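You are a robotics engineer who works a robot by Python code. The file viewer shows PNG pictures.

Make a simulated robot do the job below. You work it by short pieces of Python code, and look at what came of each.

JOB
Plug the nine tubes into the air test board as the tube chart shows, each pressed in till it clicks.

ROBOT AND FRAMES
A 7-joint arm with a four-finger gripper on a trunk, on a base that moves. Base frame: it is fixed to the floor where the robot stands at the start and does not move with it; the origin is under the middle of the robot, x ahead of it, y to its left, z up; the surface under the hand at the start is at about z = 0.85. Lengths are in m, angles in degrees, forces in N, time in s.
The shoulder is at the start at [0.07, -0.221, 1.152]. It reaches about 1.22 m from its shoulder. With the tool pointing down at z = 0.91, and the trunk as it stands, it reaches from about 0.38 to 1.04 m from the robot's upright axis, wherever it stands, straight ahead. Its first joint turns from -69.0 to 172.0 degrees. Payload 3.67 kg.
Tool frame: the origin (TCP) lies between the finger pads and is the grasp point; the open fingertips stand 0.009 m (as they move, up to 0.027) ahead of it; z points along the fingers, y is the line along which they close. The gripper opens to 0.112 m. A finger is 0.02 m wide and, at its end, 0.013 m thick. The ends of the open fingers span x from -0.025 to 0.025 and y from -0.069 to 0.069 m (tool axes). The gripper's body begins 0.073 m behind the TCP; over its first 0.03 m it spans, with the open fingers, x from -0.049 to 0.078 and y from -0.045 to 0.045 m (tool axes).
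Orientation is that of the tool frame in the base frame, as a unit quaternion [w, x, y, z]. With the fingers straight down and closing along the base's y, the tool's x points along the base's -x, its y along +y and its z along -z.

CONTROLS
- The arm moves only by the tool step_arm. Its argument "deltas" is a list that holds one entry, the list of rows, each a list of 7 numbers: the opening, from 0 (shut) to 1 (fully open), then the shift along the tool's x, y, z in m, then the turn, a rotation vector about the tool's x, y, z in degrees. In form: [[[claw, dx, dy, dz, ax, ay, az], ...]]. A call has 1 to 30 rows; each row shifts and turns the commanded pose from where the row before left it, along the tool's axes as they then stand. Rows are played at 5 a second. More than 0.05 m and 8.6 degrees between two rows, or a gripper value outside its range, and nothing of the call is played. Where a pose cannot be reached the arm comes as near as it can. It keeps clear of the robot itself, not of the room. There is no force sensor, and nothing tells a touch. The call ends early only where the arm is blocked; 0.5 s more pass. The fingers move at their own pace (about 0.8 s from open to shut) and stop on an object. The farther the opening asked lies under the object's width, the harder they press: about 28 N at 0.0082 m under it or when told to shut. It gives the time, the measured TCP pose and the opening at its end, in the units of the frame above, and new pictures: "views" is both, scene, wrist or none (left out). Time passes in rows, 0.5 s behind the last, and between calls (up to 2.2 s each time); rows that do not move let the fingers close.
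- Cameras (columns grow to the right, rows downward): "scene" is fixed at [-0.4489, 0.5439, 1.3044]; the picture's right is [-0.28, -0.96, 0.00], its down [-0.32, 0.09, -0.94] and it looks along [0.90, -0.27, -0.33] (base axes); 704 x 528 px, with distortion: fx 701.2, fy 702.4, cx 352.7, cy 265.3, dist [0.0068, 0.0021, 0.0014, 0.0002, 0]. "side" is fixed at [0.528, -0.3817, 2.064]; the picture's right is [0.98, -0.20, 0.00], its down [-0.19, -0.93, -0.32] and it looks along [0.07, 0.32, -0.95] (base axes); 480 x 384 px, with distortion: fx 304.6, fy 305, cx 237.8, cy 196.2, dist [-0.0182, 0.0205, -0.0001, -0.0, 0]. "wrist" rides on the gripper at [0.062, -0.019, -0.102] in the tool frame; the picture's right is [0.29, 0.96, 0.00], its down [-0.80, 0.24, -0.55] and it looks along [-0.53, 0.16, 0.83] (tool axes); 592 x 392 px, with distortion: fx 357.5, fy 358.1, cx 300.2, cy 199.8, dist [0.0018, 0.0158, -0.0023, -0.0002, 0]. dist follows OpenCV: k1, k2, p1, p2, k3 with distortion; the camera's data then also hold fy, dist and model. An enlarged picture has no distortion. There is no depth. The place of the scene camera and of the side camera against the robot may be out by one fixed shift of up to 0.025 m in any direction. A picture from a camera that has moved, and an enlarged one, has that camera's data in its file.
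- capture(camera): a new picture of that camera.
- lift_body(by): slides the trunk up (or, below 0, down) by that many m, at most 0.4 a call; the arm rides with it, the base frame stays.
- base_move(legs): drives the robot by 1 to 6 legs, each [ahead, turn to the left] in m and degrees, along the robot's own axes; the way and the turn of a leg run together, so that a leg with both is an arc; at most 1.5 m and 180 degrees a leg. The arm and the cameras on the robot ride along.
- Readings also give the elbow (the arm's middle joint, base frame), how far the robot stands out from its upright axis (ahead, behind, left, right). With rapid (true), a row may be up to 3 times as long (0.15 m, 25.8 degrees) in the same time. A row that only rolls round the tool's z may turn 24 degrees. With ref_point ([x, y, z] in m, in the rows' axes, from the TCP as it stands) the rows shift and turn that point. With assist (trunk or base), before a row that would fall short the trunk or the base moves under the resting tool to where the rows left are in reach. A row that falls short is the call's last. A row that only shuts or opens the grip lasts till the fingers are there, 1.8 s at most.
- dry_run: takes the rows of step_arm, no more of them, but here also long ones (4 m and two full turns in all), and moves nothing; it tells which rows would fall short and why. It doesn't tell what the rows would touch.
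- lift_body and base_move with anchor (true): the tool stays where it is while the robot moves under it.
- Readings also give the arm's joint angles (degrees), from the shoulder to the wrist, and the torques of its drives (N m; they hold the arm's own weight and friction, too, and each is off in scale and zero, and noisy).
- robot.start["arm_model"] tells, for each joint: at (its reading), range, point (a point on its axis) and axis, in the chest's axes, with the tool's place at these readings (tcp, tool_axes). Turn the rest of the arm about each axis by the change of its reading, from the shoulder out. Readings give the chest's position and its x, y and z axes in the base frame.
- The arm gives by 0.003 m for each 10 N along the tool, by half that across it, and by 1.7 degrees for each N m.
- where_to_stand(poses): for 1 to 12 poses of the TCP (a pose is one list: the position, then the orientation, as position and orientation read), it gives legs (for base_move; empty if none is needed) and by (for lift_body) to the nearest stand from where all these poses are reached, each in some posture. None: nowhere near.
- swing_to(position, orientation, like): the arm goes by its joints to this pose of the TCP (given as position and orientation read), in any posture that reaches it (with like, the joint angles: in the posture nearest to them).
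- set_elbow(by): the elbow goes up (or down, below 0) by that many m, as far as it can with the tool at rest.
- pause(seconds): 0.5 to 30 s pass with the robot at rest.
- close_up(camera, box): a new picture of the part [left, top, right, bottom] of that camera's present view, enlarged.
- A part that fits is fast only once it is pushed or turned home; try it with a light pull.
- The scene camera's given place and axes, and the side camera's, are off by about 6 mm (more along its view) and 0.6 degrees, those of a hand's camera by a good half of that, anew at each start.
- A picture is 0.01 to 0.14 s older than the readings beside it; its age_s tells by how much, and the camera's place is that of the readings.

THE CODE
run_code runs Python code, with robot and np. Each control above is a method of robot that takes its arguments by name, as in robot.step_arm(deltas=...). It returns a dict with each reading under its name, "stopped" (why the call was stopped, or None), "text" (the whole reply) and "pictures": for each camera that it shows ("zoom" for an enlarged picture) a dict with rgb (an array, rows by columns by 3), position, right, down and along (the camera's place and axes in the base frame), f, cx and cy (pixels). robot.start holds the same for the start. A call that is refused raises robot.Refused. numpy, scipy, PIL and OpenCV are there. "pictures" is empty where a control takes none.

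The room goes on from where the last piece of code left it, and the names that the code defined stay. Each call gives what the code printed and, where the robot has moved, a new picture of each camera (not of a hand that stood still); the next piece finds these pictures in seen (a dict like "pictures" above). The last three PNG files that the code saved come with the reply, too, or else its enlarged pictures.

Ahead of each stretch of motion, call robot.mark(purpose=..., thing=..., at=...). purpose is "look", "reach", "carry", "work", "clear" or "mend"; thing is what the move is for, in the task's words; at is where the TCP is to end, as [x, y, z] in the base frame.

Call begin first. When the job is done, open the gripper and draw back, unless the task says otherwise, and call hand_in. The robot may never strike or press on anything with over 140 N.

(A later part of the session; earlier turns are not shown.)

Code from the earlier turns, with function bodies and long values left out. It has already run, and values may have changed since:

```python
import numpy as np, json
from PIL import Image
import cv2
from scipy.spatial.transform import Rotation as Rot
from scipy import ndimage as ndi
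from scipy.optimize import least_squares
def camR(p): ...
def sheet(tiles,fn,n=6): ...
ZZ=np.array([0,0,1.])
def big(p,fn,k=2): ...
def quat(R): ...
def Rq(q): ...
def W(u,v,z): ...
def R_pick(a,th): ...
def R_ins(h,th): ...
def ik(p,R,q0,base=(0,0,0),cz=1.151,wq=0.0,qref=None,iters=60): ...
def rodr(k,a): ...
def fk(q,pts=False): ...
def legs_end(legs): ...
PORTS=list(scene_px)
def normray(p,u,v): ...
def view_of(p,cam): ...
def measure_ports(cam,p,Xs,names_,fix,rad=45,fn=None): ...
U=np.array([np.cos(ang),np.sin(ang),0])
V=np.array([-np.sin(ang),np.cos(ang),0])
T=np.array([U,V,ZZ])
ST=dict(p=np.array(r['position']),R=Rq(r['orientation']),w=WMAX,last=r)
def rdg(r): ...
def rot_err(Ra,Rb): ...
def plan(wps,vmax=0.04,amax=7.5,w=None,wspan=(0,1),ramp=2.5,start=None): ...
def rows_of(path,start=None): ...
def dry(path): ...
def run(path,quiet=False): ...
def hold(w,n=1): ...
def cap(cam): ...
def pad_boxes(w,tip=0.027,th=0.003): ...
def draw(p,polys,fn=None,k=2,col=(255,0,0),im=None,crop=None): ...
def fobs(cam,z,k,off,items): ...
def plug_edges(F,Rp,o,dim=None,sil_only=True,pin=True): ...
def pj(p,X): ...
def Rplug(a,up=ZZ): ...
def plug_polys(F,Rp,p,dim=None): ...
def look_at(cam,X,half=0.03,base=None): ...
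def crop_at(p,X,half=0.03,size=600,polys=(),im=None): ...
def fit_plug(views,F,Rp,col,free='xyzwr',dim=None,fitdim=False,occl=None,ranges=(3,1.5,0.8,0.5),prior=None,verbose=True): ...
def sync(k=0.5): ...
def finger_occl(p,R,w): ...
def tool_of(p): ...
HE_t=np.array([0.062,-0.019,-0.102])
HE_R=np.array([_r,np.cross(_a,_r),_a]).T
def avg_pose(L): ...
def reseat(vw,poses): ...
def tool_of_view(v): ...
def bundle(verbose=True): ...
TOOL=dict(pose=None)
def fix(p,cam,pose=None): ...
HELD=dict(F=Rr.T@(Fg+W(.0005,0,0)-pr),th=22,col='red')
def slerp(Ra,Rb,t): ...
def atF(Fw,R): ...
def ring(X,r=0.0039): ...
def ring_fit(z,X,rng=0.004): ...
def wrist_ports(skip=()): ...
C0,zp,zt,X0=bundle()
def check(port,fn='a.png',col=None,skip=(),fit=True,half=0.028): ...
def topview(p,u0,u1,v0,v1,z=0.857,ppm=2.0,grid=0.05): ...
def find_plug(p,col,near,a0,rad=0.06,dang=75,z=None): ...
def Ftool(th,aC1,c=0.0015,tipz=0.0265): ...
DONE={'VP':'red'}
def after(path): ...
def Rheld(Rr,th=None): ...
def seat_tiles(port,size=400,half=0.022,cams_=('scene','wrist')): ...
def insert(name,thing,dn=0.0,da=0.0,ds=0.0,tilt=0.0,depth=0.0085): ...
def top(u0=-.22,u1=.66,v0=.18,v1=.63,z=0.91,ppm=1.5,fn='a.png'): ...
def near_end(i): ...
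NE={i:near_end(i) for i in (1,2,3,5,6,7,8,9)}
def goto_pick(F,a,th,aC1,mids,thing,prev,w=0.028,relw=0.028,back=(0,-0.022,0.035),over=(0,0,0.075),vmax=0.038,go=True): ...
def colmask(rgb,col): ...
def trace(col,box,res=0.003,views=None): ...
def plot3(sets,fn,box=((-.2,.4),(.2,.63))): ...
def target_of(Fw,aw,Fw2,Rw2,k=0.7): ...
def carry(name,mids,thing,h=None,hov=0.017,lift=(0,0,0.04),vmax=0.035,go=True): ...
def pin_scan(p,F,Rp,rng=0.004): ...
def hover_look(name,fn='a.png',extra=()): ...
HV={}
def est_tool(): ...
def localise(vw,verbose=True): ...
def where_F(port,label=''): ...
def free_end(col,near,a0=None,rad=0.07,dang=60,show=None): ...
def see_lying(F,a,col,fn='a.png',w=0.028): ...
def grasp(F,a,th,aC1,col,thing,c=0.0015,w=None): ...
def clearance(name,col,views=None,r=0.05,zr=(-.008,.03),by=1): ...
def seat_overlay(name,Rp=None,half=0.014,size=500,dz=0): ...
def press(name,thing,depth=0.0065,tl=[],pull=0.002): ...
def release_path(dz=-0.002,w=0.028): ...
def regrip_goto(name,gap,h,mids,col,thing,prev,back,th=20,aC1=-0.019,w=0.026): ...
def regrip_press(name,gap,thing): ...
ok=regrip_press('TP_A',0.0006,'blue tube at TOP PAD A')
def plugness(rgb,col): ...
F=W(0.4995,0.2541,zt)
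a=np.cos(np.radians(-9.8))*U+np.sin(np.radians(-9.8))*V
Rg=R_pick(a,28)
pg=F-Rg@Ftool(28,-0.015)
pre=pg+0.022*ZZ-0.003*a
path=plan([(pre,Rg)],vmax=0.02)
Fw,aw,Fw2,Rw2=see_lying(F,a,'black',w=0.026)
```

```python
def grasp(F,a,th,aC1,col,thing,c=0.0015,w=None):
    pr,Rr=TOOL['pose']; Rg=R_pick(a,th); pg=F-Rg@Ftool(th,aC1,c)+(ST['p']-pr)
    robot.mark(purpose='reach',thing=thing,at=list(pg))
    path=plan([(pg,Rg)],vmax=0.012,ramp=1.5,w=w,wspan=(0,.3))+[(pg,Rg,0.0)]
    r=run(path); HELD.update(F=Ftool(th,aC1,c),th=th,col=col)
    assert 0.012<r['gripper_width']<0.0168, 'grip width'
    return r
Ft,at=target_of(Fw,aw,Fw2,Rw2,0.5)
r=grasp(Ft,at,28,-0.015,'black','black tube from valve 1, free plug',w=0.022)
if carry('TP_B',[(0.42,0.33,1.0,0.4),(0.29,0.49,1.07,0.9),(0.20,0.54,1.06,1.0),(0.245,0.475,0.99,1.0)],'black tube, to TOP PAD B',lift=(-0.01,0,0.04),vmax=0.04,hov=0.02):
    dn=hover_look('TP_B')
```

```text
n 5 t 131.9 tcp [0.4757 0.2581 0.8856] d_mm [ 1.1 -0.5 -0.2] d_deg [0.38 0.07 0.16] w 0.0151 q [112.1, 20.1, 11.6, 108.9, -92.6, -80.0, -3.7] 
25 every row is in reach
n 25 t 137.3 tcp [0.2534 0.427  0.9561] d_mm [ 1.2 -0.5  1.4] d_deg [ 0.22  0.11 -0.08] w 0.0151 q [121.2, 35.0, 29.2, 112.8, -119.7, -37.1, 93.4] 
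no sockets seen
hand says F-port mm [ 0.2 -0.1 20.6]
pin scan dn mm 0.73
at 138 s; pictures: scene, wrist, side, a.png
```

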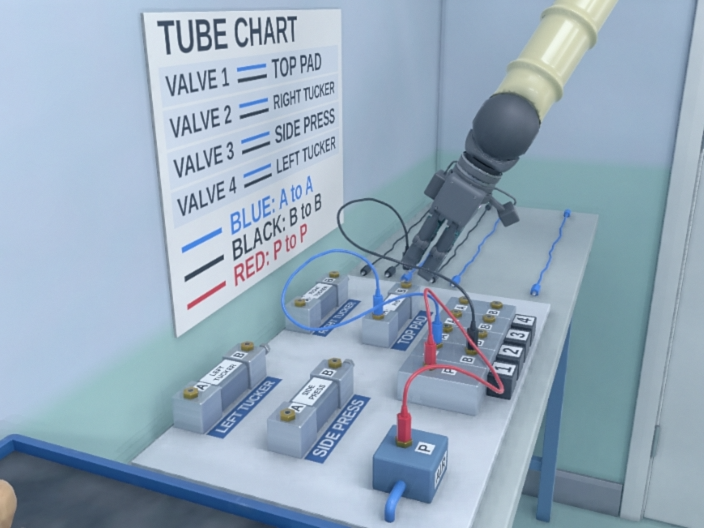

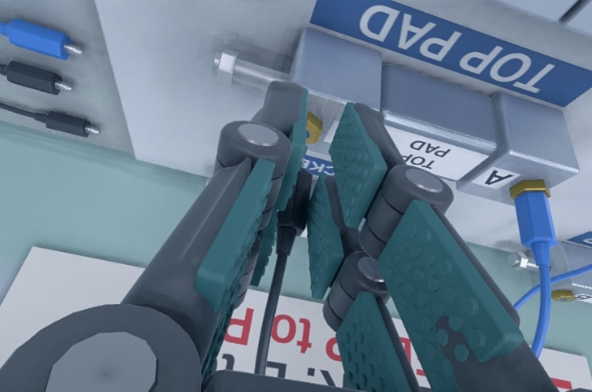

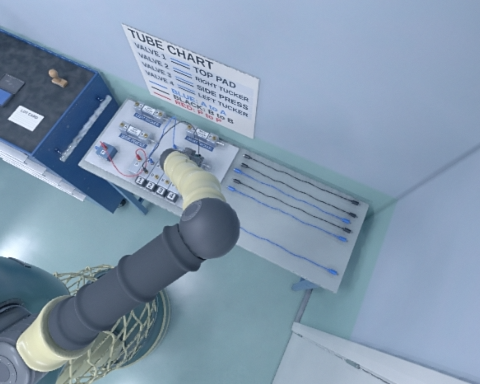

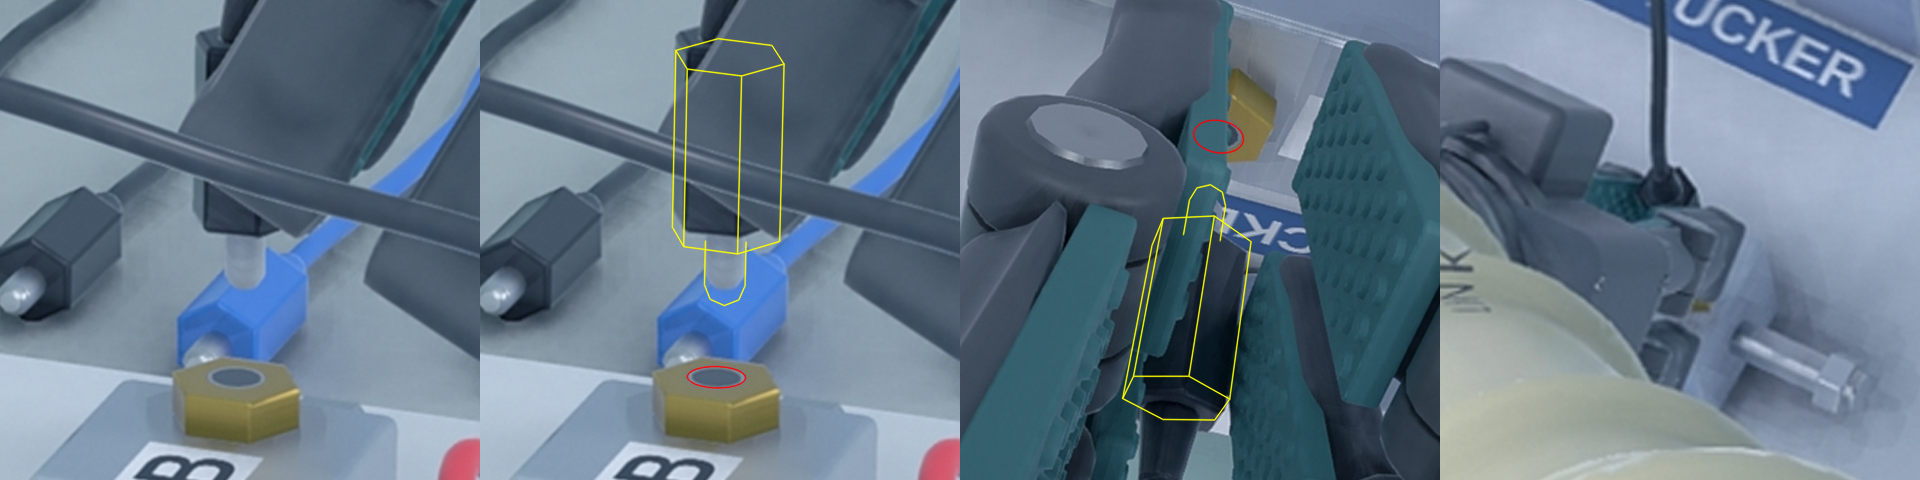

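```python
BR=dict(r=0.009,h=0.006)
def brass_edges(X,o,occupied):
    an=np.pi/2+np.arange(6)*np.pi/3; vt=X+BR['r']*(np.outer(np.cos(an),U)+np.outer(np.sin(an),V)); vb=vt-BR['h']*ZZ
    fn=np.outer(np.cos(an+np.pi/6),U)+np.outer(np.sin(an+np.pi/6),V); vis=fn@(o-X)>BR['r']*.866; E=[]
    for k in range(6):
        k1=(k+1)%6
        if vis[k]!=vis[k-1]: E.append((vt[k],vb[k]))
        if vis[k]: E.append((vb[k],vb[k1]))
        elif not occupied: E.append((vt[k],vt[k1]))
    return E
def yellow(rgb):
    im=rgb.astype(np.float32); return cv2.GaussianBlur(np.clip(((im[...,0]+im[...,1])/2-im[...,2])/(im.mean(-1)+20)+.1,0,.4)/.4,(0,0),.8)
def cam_at(z,pose):
    q=dict(z); pt,Rt=pose; R=Rt@HE_R; q['position']=pt+Rt@HE_t+R@C0['wrist'][:3]; R=R@Rot.from_rotvec(C0['wrist'][3:]).as_matrix(); q['right'],q['down'],q['along']=R.T; return q
def locate(w=0.0153,verbose=True,occupied=(),fn=None):
    p,R=est_tool(); pw=cap('wrist'); pf=fix(pw,'wrist'); zs={}; rings={}
    for k in PORTS:
        c=(X0[k]-pf['position'])@camR(pf)
        if c[2]<0.03 or abs(c[0]/c[2])>.82 or abs(c[1]/c[2])>.54: continue
        z=look_at('wrist',X0[k]-.002*ZZ,0.018,pw)
        if z is None: continue
        zs[k]=(z,yellow(z['rgb']))
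        if k not in DONE and k not in occupied:
            Xs,q=ring_fit(z,X0[k],0.005)
            if Xs is not None: rings[k]=pj(z,Xs)[0]
    def ap(x): return p+x[:3]*1e-3,Rot.from_rotvec(np.radians(x[3:])).as_matrix()@R
    x=np.zeros(6); M=[]
    def rs(x):
        pose=ap(x); r=[x[:3]/1.2,x[3:]/0.2]
        for k,uv in rings.items():
            z=cam_at(zs[k][0],pose); r.append((pj(z,X0[k])[0]-uv)*np.linalg.norm(X0[k]-z['position'])/z['f']/0.00008)
        for k,Xs,tg,nr,ppm in M: r.append(((pj(cam_at(zs[k][0],pose),Xs)-tg)*nr).sum(1)/ppm/0.3)
        return np.concatenate(r)
    if rings: x=least_squares(rs,x,loss='soft_l1').x
    for rg in((1.0,.5) if len(rings)>=2 else (3,1.5,.7)):
        pose=ap(x); oc=finger_occl(*pose,w); M=[]
        for k,(z,mp) in zs.items():
            z=cam_at(z,pose); o=z['position']; ppm=z['f']/((X0[k]-o)@z['along'])/1000; cen=pj(z,X0[k]-.003*ZZ)[0]; L_=[]
            for a,b in brass_edges(X0[k],o,k in DONE or k in occupied):
                A,B=pj(z,[a,b]); L=np.linalg.norm(B-A)
                if L<4: continue
                nr=np.array([A[1]-B[1],B[0]-A[0]])/L; nr*=np.sign(nr@((A+B)/2-cen))
                for f in(.25,.5,.75):
                    Xs=a+f*(b-a)
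                    if oc(o,Xs): continue
                    q=pj(z,Xs)[0]; s=np.arange(-rg*ppm-3,rg*ppm+3,.25); xy=q+np.outer(s,nr)
                    if xy.min()<1 or xy[:,0].max()>mp.shape[1]-2 or xy[:,1].max()>mp.shape[0]-2: continue
                    v=ndi.map_coordinates(mp,[xy[:,1],xy[:,0]],order=1); g=v[:-12]-v[12:]; j=np.argmax(g)
                    if g[j]<.35 or j in(0,len(g)-1): continue
                    L_.append((Xs,q+s[j+6]*nr,nr))
            if len(L_)>=3: M.append((k,*[np.array(t) for t in zip(*L_)],ppm))
        so=least_squares(rs,x,loss='cauchy'); x=so.x
    TOOL['pose']=ap(x); sd=np.sqrt(np.diag(np.linalg.inv(so.jac.T@so.jac)))[:3]
    if verbose: print('holes',list(rings),'outlines',{m[0]:len(m[1]) for m in M},'shift',np.round(T@x[:3],1),'sd',np.round(sd,2))
    if fn: sheet([crop_at(cam_at(zs[m[0]][0],TOOL['pose']),X0[m[0]]-.003*ZZ,.014,250,polys=[np.array(e) for e in brass_edges(X0[m[0]],pf['position'],False)]) for m in M],fn,6)
    TOOL['n']=len(rings)+len(M); return TOOL['pose']
def where_F(port,label=''):
    ST['contact']=True; nm=[k for k in PORTS if np.linalg.norm(X0[k]-port)<.002]; pr,Rr=locate(verbose=False,occupied=nm); ST['contact']=False; d=T@(pr+Rr@HELD['F']-port)*1e3
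    print(label,'F-port mm',np.round(d,1),'marks',TOOL['n'],'torque1',ST['last']['joint torques'][0]); return d
def hover_look(name,fn='a.png'):
    port=X0[name]; pr,Rr=locate(); Fh=pr+Rr@HELD['F']; Rp=Rheld(Rr); print('hand says F-port mm',np.round(T@(Fh-port)*1e3,1))
    vs={c:look_at(c,Fh-0.004*Rp[:,2],0.04) for c in('scene','wrist','side')}
    off,s=pin_scan(vs['scene'],Fh,Rp,0.003); dn=off/(s@Rp[:,0]); print('pin scan dn mm',round(dn*1e3,2))
    c=Fh-0.001*ZZ; pl=lambda p:plug_polys(Fh+dn*Rp[:,0],Rp,p)+[(ring(port),(255,0,0))]
    sheet([crop_at(vs['scene'],c,0.032,480),crop_at(vs['scene'],c,0.032,480,polys=pl(vs['scene'])),crop_at(vs['wrist'],c,0.035,480,polys=pl(vs['wrist']))],fn,3)
    HV.update(vs=vs,Fh=Fh,Rp=Rp,dn=dn); return dn
locate(fn='b.png'); dn=hover_look('TP_B')
```

```text
holes [] outlines {'TP_B': 8, 'TP_A': 12} shift [-0.2 -0.6  1. ] sd [0.37 0.45 0.47]
holes [] outlines {'TP_B': 8, 'TP_A': 11} shift [-0.2 -0.6  0.9] sd [0.36 0.44 0.46]
hand says F-port mm [-0.1 -0.7 21.5]
pin scan dn mm 0.37
at 138 s; pictures: b.png, a.png
```

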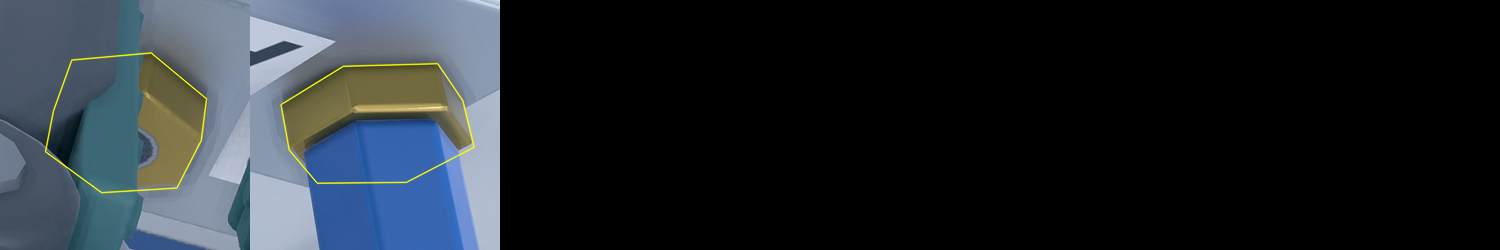

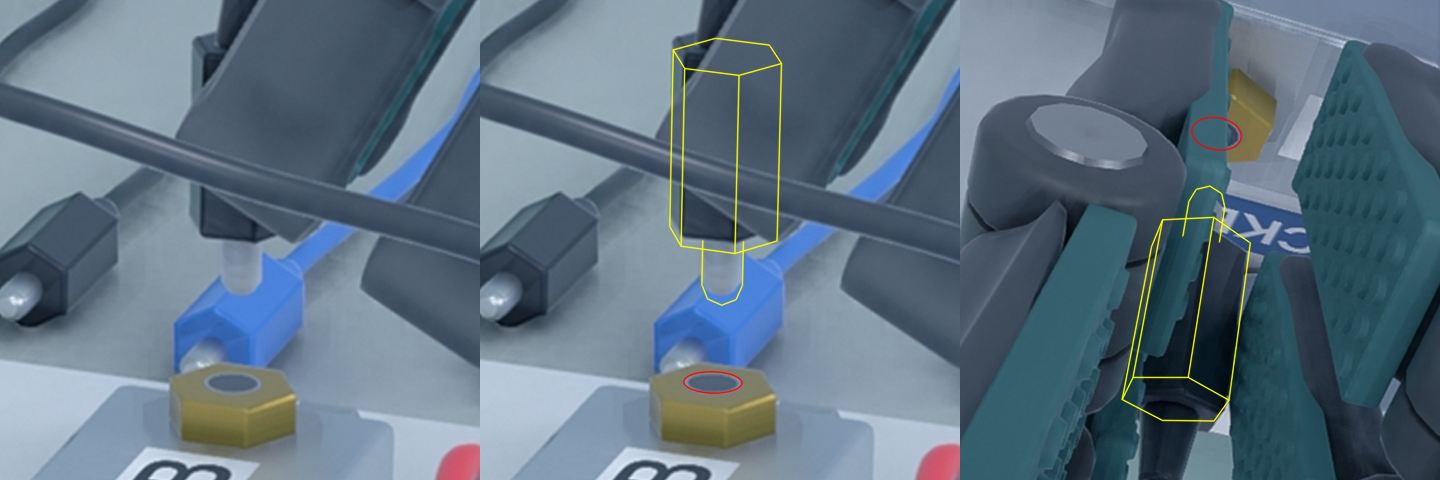

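```python
def insert(name,thing,dn=0.0,da=0.0,ds=0.0,tilt=0.0,depth=0.0063):
    port=X0[name]; pr,Rr=TOOL['pose']; ST['p'],ST['R']=pr.copy(),Rr.copy()
    t=np.radians(HELD['th']); HELD['F']=HELD['F']+dn*np.array([np.cos(t),0,-np.sin(t)])+da*np.array([np.sin(t),0,np.cos(t)])+np.array([0,ds,0])
    HELD['th']+=tilt; h=Rr[:,0]*[1,1,0]; h/=np.linalg.norm(h); Ri=R_ins(h,HELD['th'])
    robot.mark(purpose='work',thing=thing+', press home',at=list(atF(port,Ri)[0]))
    run(plan([atF(port+0.013*ZZ,Ri),atF(port+0.003*ZZ,Ri)],vmax=0.007,ramp=1.2),True)
    d=where_F(port,'entered?'); tl=seat_tiles(port,cams_=('scene',))
    if d[2]>7.8 or np.hypot(d[0],d[1])>1.8: sheet(tl+seat_tiles(port,cams_=('wrist',)),'a.png',2); print('NOT ENTERED'); return False
    return press(name,thing,depth,tl)
ok=insert('TP_B','black tube at TOP PAD B',dn=0.0004,da=-0.0014)
```

```text
entered? F-port mm [-0.4  0.2  6.1] marks 3 torque1 41.06
pressed F-port mm [-0.3  0.2  0.6] marks 2 torque1 34.76
pulled F-port mm [-0.3  0.1  0.8] marks 2 torque1 48.04
HOLDS
at 141 s; pictures: scene, wrist, side, a.png
```

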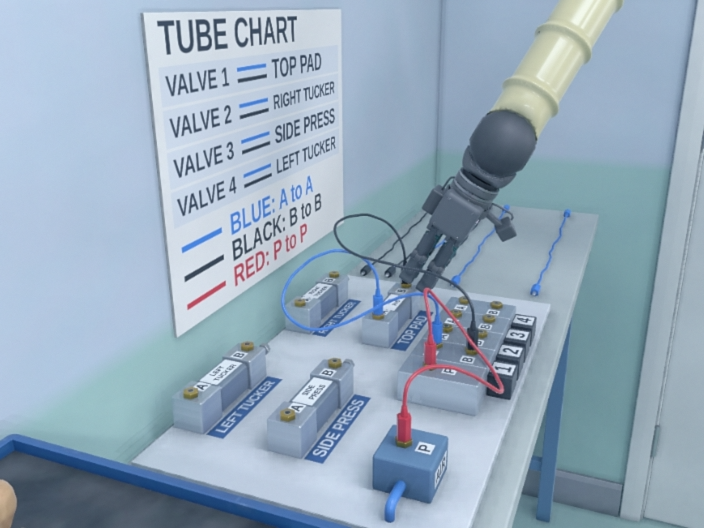

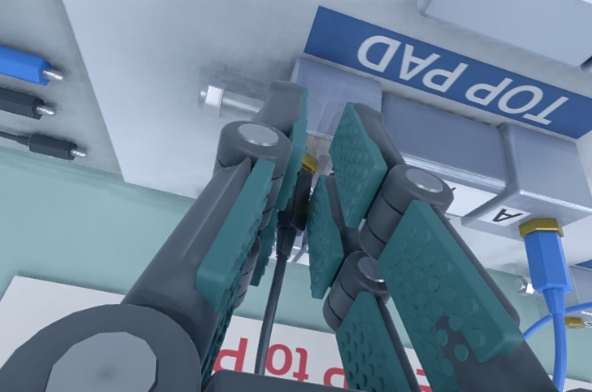

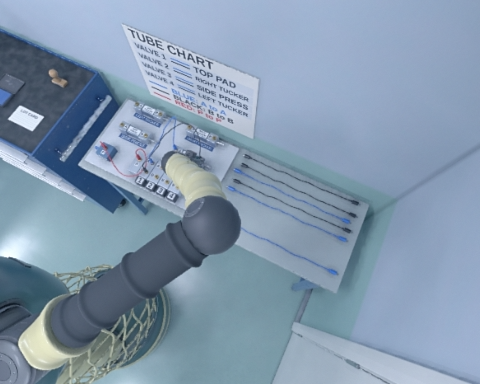

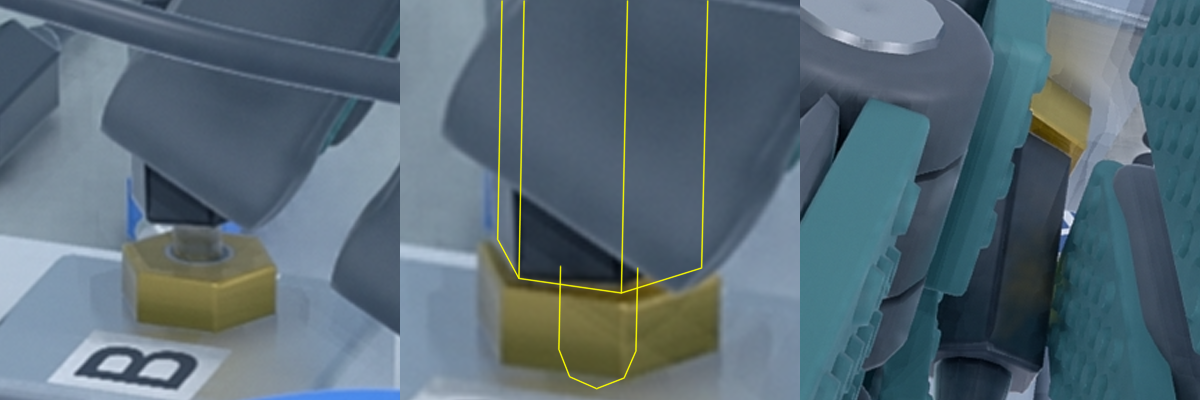

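```python
port=X0['TP_B']; t0=seat_overlay('TP_B',half=0.01,size=400)
robot.mark(purpose='work',thing='black tube at TOP PAD B, press home',at=list(atF(port,ST['R'])[0]))
run(plan([atF(port-0.0078*ZZ,ST['R'])],vmax=0.005,ramp=1),True); d=where_F(port,'pressed')
t1=seat_overlay('TP_B',half=0.01,size=400); sheet([t0[1],t1[1],seat_overlay('TP_A',half=0.01,size=400)[1],seat_overlay('V1B',half=0.01,size=400)[1]],'a.png',4)
```

```text
pressed F-port mm [-0.4  0.2  0.5] marks 2 torque1 33.54
at 142 s; pictures: scene, wrist, side, a.png
```

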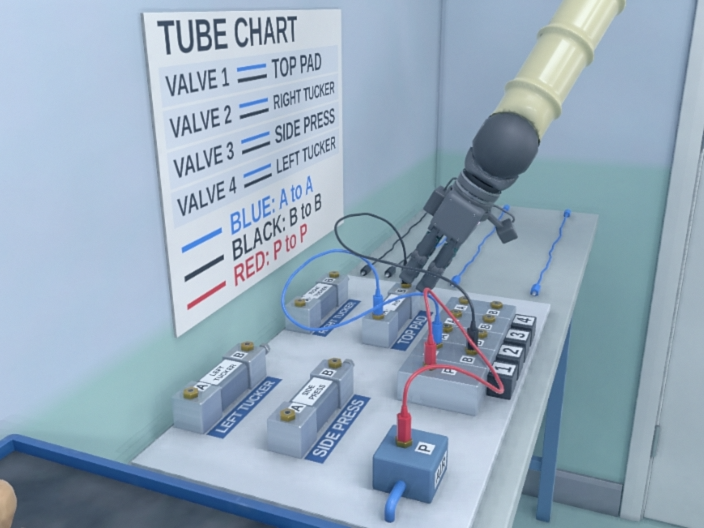

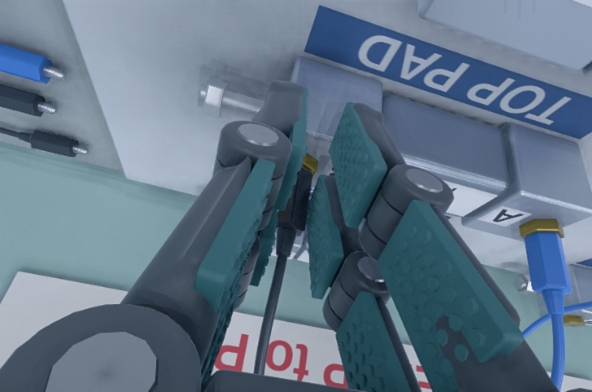

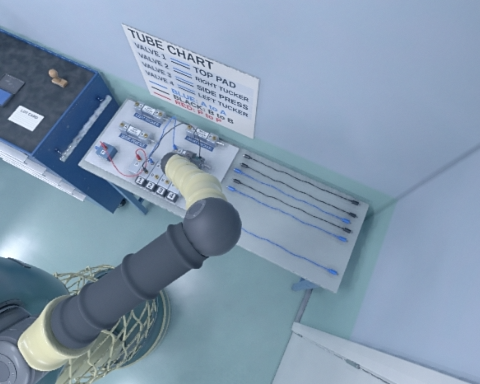

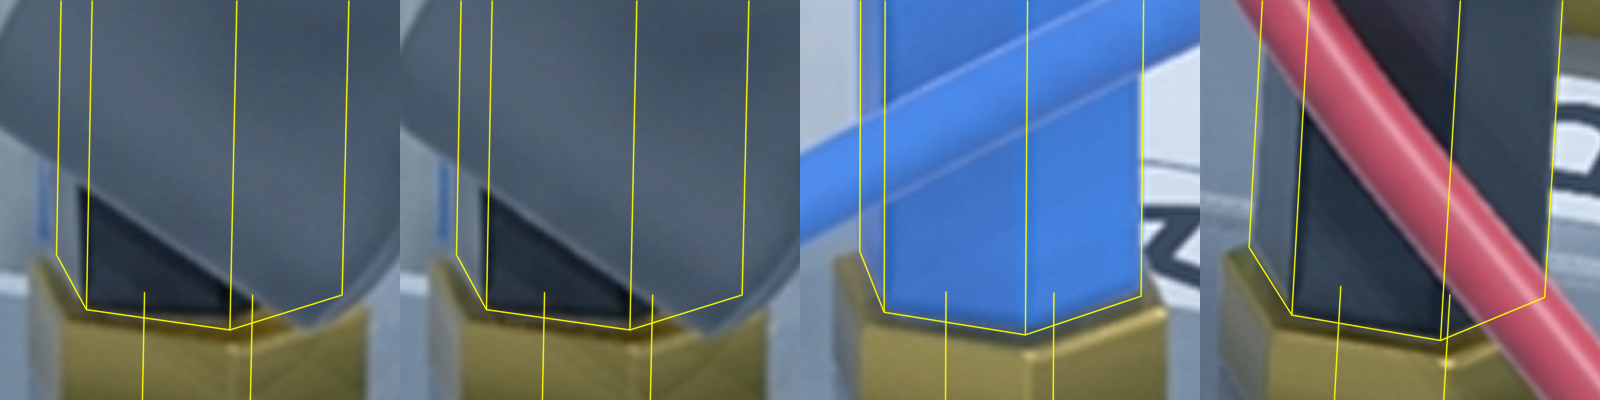

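```python
def goto_pick(F,a,th,aC1,mids,thing,prev,w=0.026,relw=0.026,back=(0,-0.025,0.04),over=(0,0,0.075),vmax=0.038,go=True,dz=-0.002):
    Rg=R_pick(a,th); pg=F-Rg@Ftool(th,aC1); pre=pg+0.022*ZZ-0.003*a
    rel=release_path(dz,w=relw); p1,R1,_=after(rel)
    wps=[(p1+W(*back),R1)]+[(W(*m[:3]),slerp(R1,Rg,m[3])) for m in mids]+[(pre+W(*over),slerp(R1,Rg,0.97)),(pre,Rg)]
    path=plan(wps,vmax=vmax,start=after(rel),w=w); t=dry(rel+path); print(len(path),t)
    if 'every' not in t or not go: return False
    robot.mark(purpose='clear',thing=prev,at=list(wps[0][0])); run(rel,True)
    robot.mark(purpose='reach',thing=thing,at=list(pg)); run(path); return True
def seats(names,fn='b.png',size=300,n=6):
    t=[]
    for k in names:
        im=seat_overlay(k,half=0.012,size=size)[1]; cv2.putText(im,k,(5,20),0,.7,(255,255,255),2); t.append(im)
    sheet(t,fn,min(n,len(t)))
F,a=NE[2]
if goto_pick(F,a,18,-0.0172,[(0.34,0.36,1.03,0.45)],'blue tube for valve 2, near plug','black tube at TOP PAD B',over=(-0.01,0.01,0.07),dz=0.008):
    Fw,aw,Fw2,Rw2=see_lying(F,a,'blue',w=0.026); seats(['TP_B','TP_A','V1A','V1B'])
```

```text
22 every row is in reach
n 22 t 148.2 tcp [0.4477 0.2842 0.9031] d_mm [-0.9  0.1 -2.1] d_deg [ 0.1   0.05 -0.2 ] w 0.0253 q [98.5, 71.2, 40.4, 90.3, 1.3, -64.6, 51.7] 
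edges [35] median mm 0.017 inl 0.97
plug [0.4124 0.2831 0.8567] yaw -179.5 shift mm [ 1.4 -0.7  0. ] | free fit [0.4123 0.2832 0.8563] [-0.9992 -0.0031 -0.0404]
at 148 s; pictures: scene, wrist, side, a.png, b.png
```

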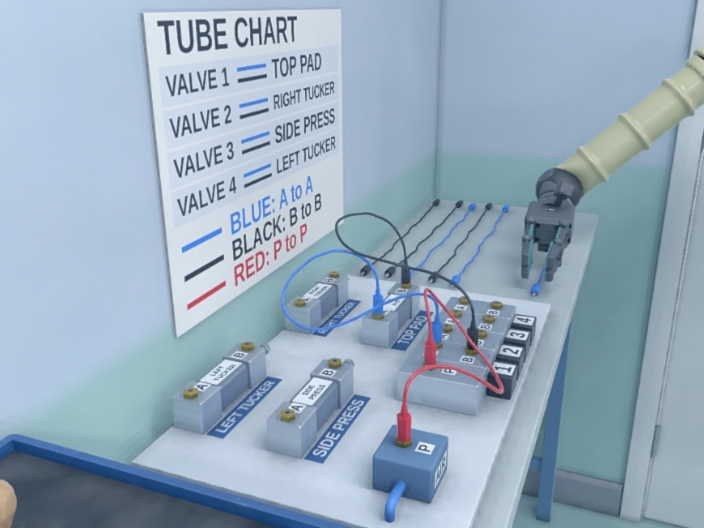

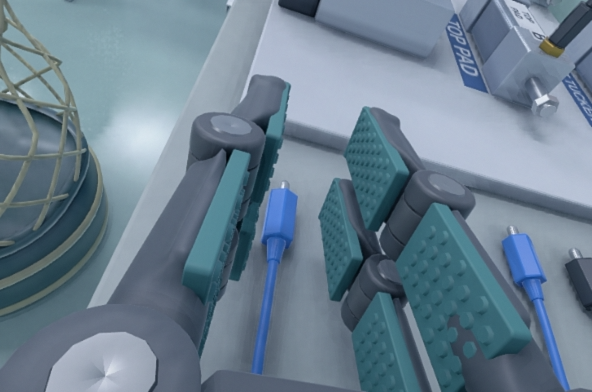

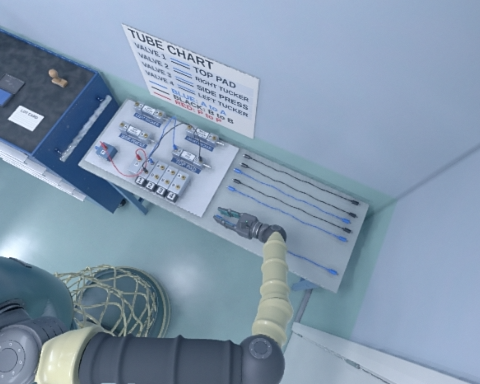

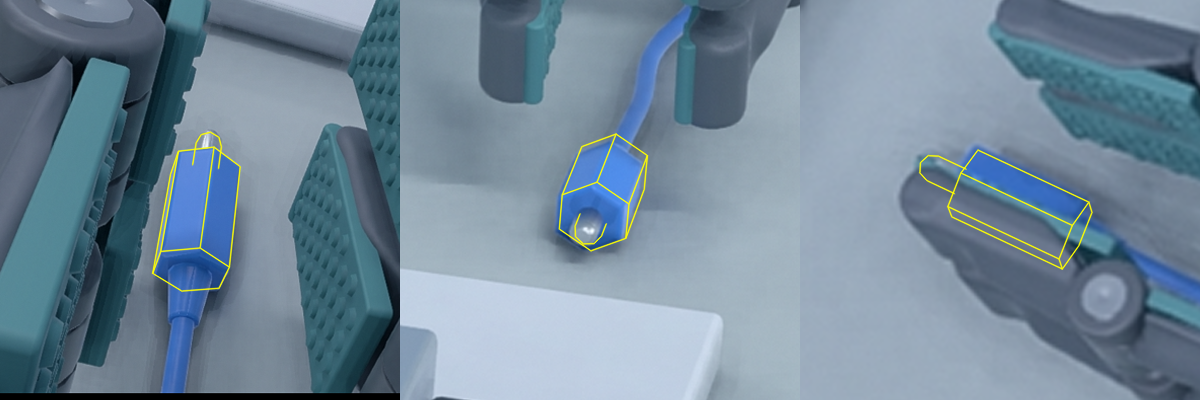

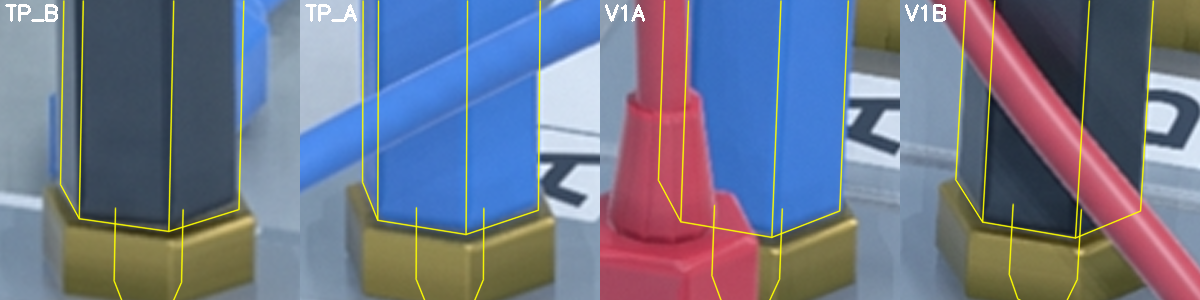

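```python
Ft,at=target_of(Fw,aw,Fw2,Rw2,0.5)
r=grasp(Ft,at,18,-0.0172,'blue','blue tube for valve 2, near plug')
if carry('V2A',[(0.33,0.31,0.945,0.55),(0.24,0.35,0.936,1.0),(0.18,0.359,0.927,1.0)],'blue tube, to valve 2 A',vmax=0.03):
    dn=hover_look('V2A')
```

```text
n 4 t 149.5 tcp [0.4463 0.286  0.8826] d_mm [-0.9  2.5 -1.2] d_deg [0.09 0.25 0.28] w 0.0154 q [95.7, 69.4, 40.6, 88.4, 3.0, -65.3, 49.1] 
24 every row is in reach
n 24 t 154.8 tcp [0.1254 0.3311 0.9584] d_mm [ 0.3 -1.3 -1.3] d_deg [-0.09 -0.24 -0.01] w 0.0154 q [121.5, 24.2, 34.9, 119.2, -105.2, -42.0, 97.3] 
holes ['V4A', 'V3A', 'V3B', 'V2B'] outlines {'TP_B': 12, 'V4A': 19, 'V3A': 10, 'V3B': 11, 'V2A': 5, 'V2B': 20, 'V1B': 14, 'VP': 14} shift [-0.4 -0.7 -0.9] sd [0.08 0.12 0.11]
hand says F-port mm [-0.1 -1.3 15.7]
pin scan dn mm -0.26
at 155 s; pictures: scene, wrist, side, a.png
```

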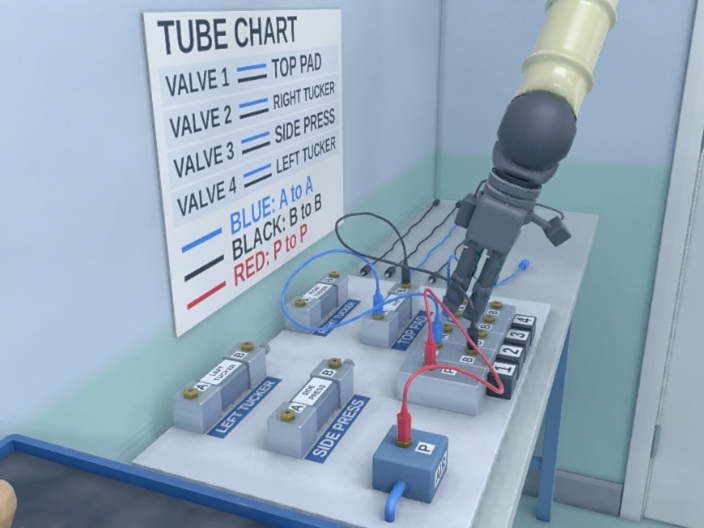

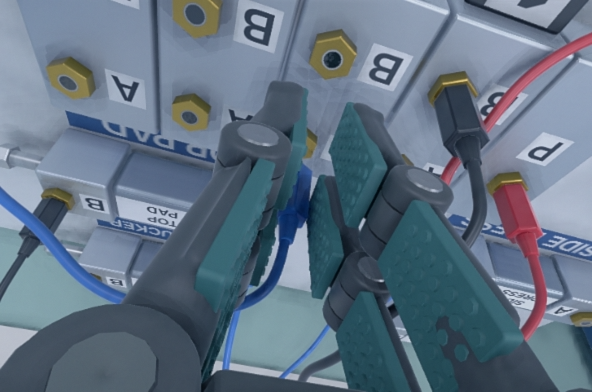

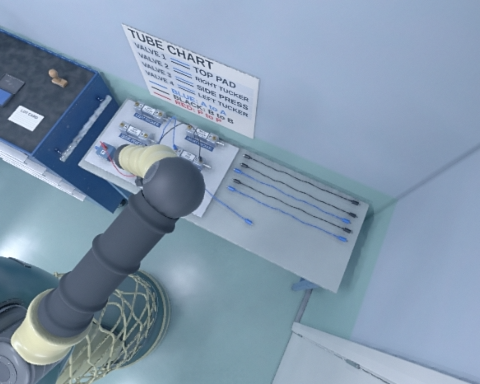

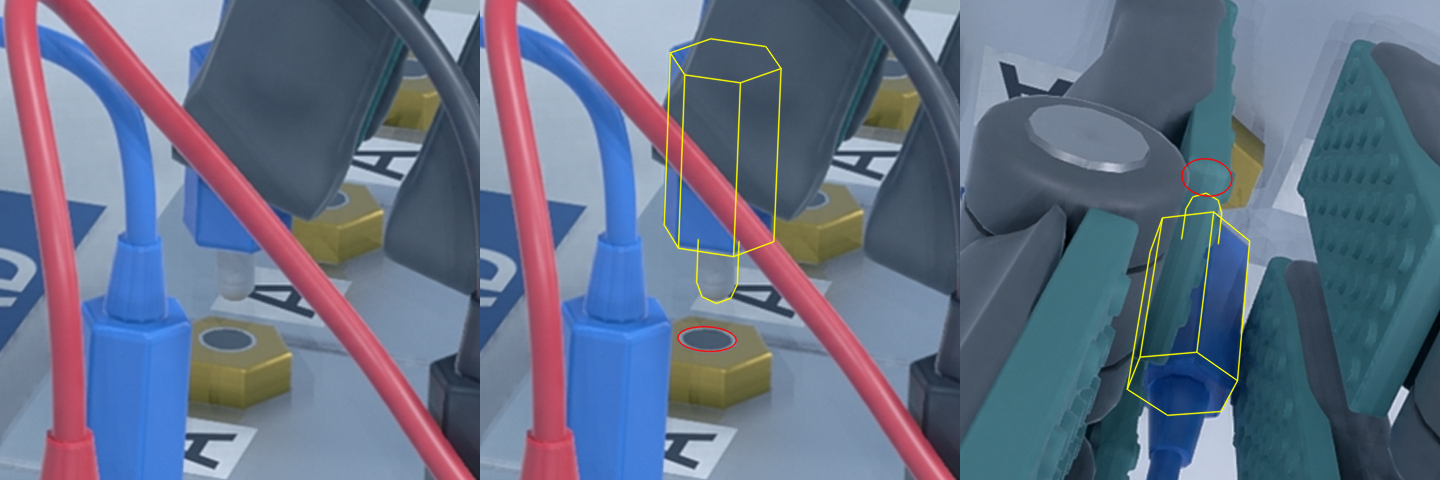

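```python
ok=insert('V2A','blue tube at valve 2 A',dn=-0.0002,da=-0.0003,depth=0.0066)
F,a,sc=free_end('blue',(0.53,0.31),rad=0.05,show='b.png')
```

```text
entered? F-port mm [-0.3  1.   5.9] marks 13 torque1 42.0
pressed F-port mm [-0.5  0.9  0.3] marks 12 torque1 35.76
pulled F-port mm [-0.5  0.8  0. ] marks 12 torque1 49.13
HOLDS
free end [0.5531 0.321  0.8567] yaw -5.9 score 0.66 67
at 157 s; pictures: scene, wrist, side, a.png, b.png
```

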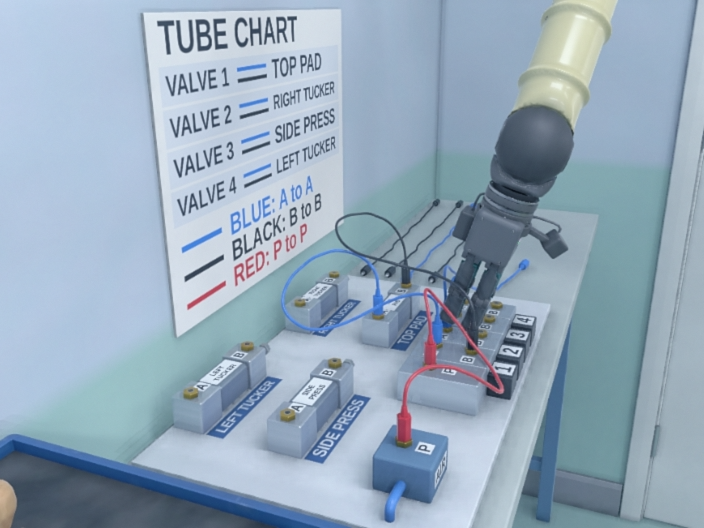

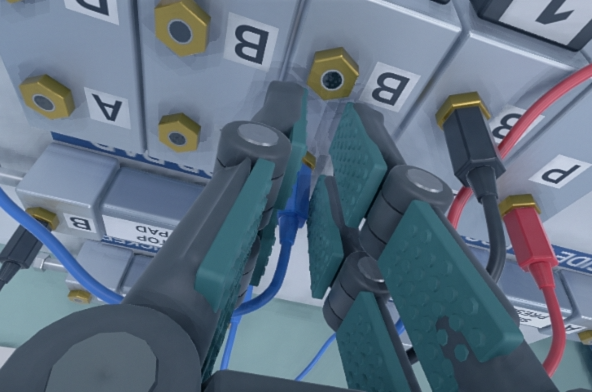

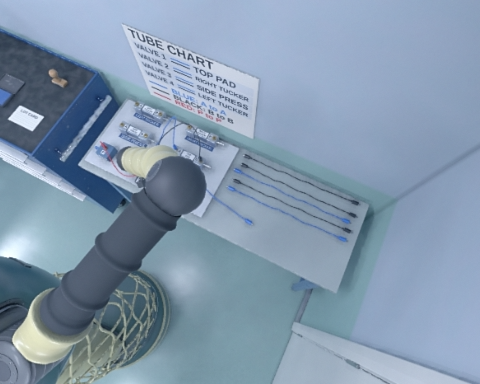

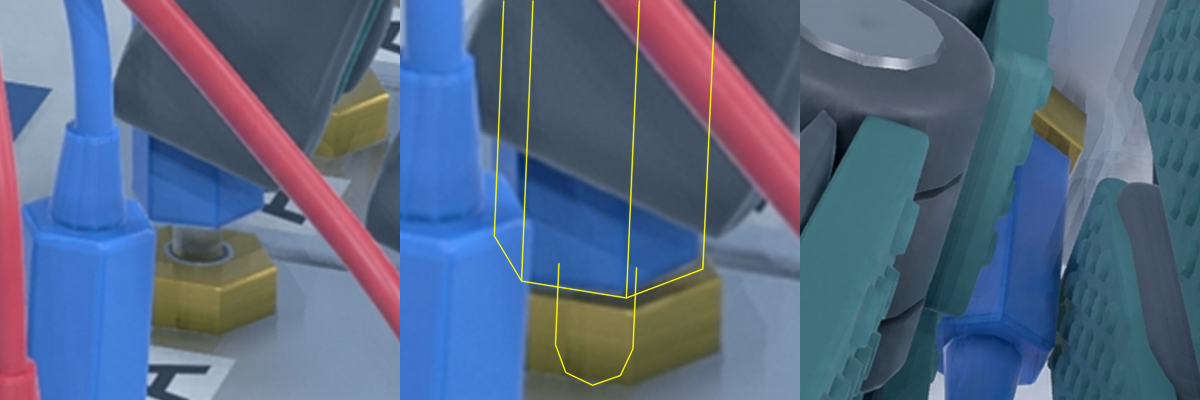

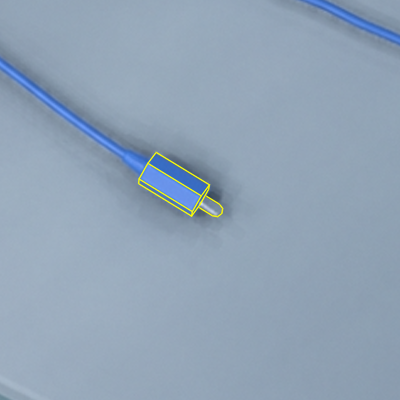

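```python
if ok and sc>0.5 and goto_pick(F,a,28,-0.015,[(0.28,0.29,1.05,0.45)],'blue tube from valve 2, free plug','blue tube at valve 2 A',over=(-0.02,-0.005,0.075)):
    Fw,aw,Fw2,Rw2=see_lying(F,a,'blue',w=0.026)
    p1=top(-.05,.33,.26,.64,z=0.96,ppm=1.8,fn='b.png'); p2=look_at('scene',W(.14,.46,.97),0.14); Image.fromarray(p2['rgb']).save('c.png')
```

```text
20 every row is in reach
n 20 t 163.5 tcp [0.5234 0.325  0.9047] d_mm [-0.2  0.9 -3. ] d_deg [ 0.16 -0.11 -0.22] w 0.0259 q [113.3, 23.5, 11.1, 102.1, -96.8, -79.6, -13.6] 
edges [37] median mm 0.021 inl 0.97
plug [0.5552 0.3203 0.8567] yaw -5.7 shift mm [ 2.  -0.7  0. ] | free fit [0.5539 0.3208 0.8585] [ 0.9939 -0.1064 -0.0291]
at 164 s; pictures: scene, wrist, side, a.png, b.png, c.png
```

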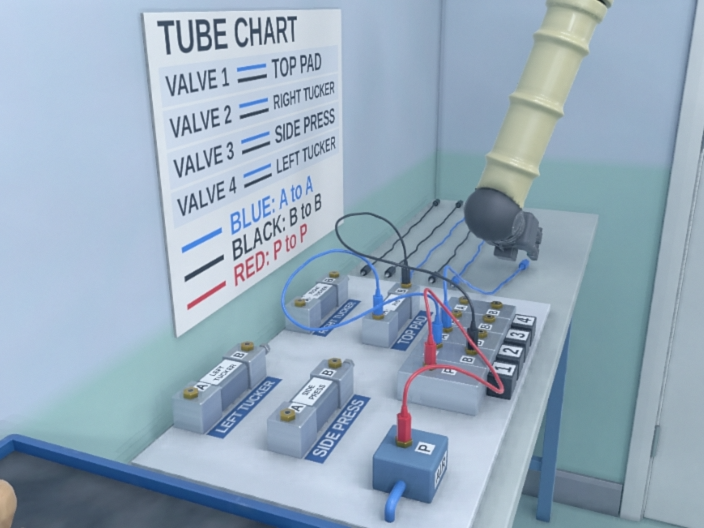

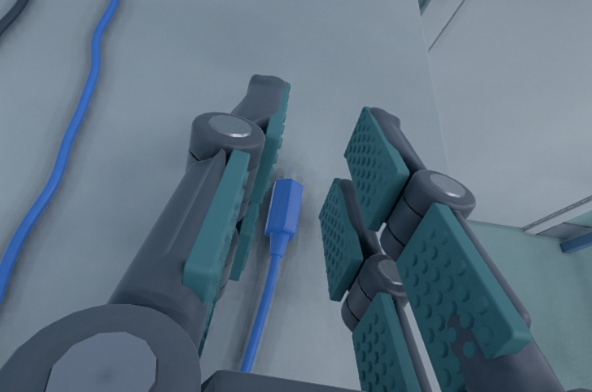

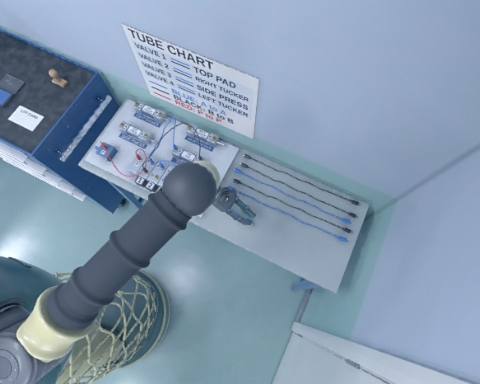

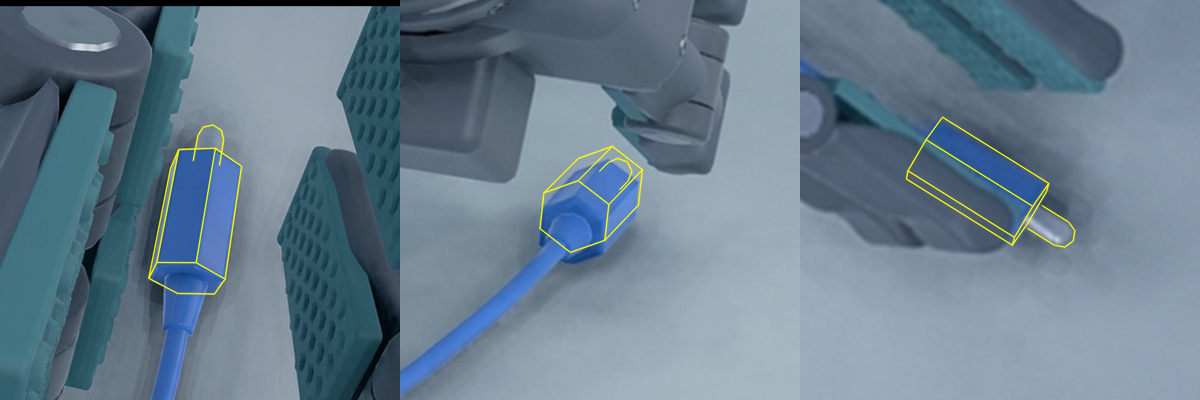

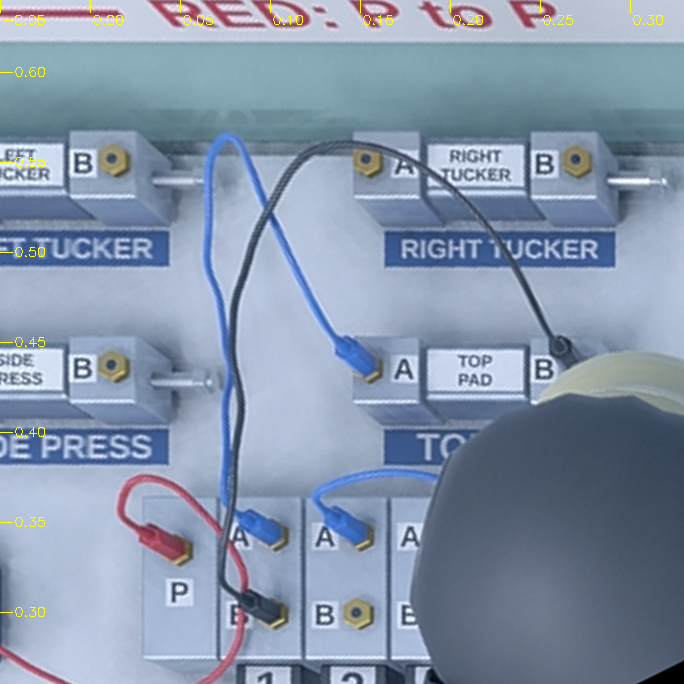

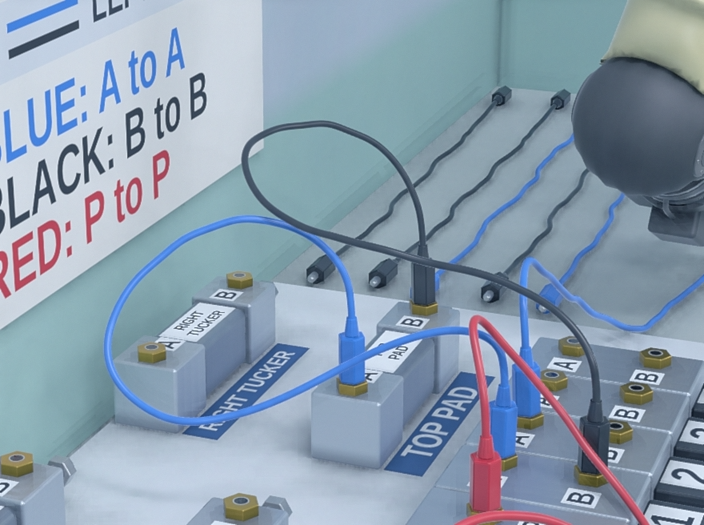

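```python
Ft,at=target_of(Fw,aw,Fw2,Rw2,0.6)
r=grasp(Ft,at,28,-0.015,'blue','blue tube from valve 2, free plug')
if carry('RT_A',[(0.43,0.38,1.03,0.4),(0.27,0.52,1.14,0.92),(0.15,0.585,1.09,1.0),(0.133,0.588,0.98,1.0)],'blue tube, to RIGHT TUCKER A',lift=(-0.01,0,0.04),vmax=0.04,hov=0.02):
    dn=hover_look('RT_A')
```

```text
n 4 t 165.0 tcp [0.5274 0.324  0.8856] d_mm [-0.6  0.8 -2.5] d_deg [0.18 0.18 0.32] w 0.0151 q [111.5, 23.1, 10.6, 101.1, -97.5, -78.4, -12.9] 
26 every row is in reach
n 26 t 170.7 tcp [0.1302 0.5476 0.9554] d_mm [-0.2 -0.1  0.7] d_deg [ 0.37  0.17 -0.07] w 0.0151 q [115.5, 17.1, 32.1, 92.6, -99.6, -32.4, 84.1] 
holes ['LT_B'] outlines {'LT_B': 21} shift [ 1.5 -2.4  2.5] sd [0.67 2.27 1.39]
hand says F-port mm [ 1.1 -2.6 22.8]
pin scan dn mm -3.08
at 171 s; pictures: scene, wrist, side, a.png
```

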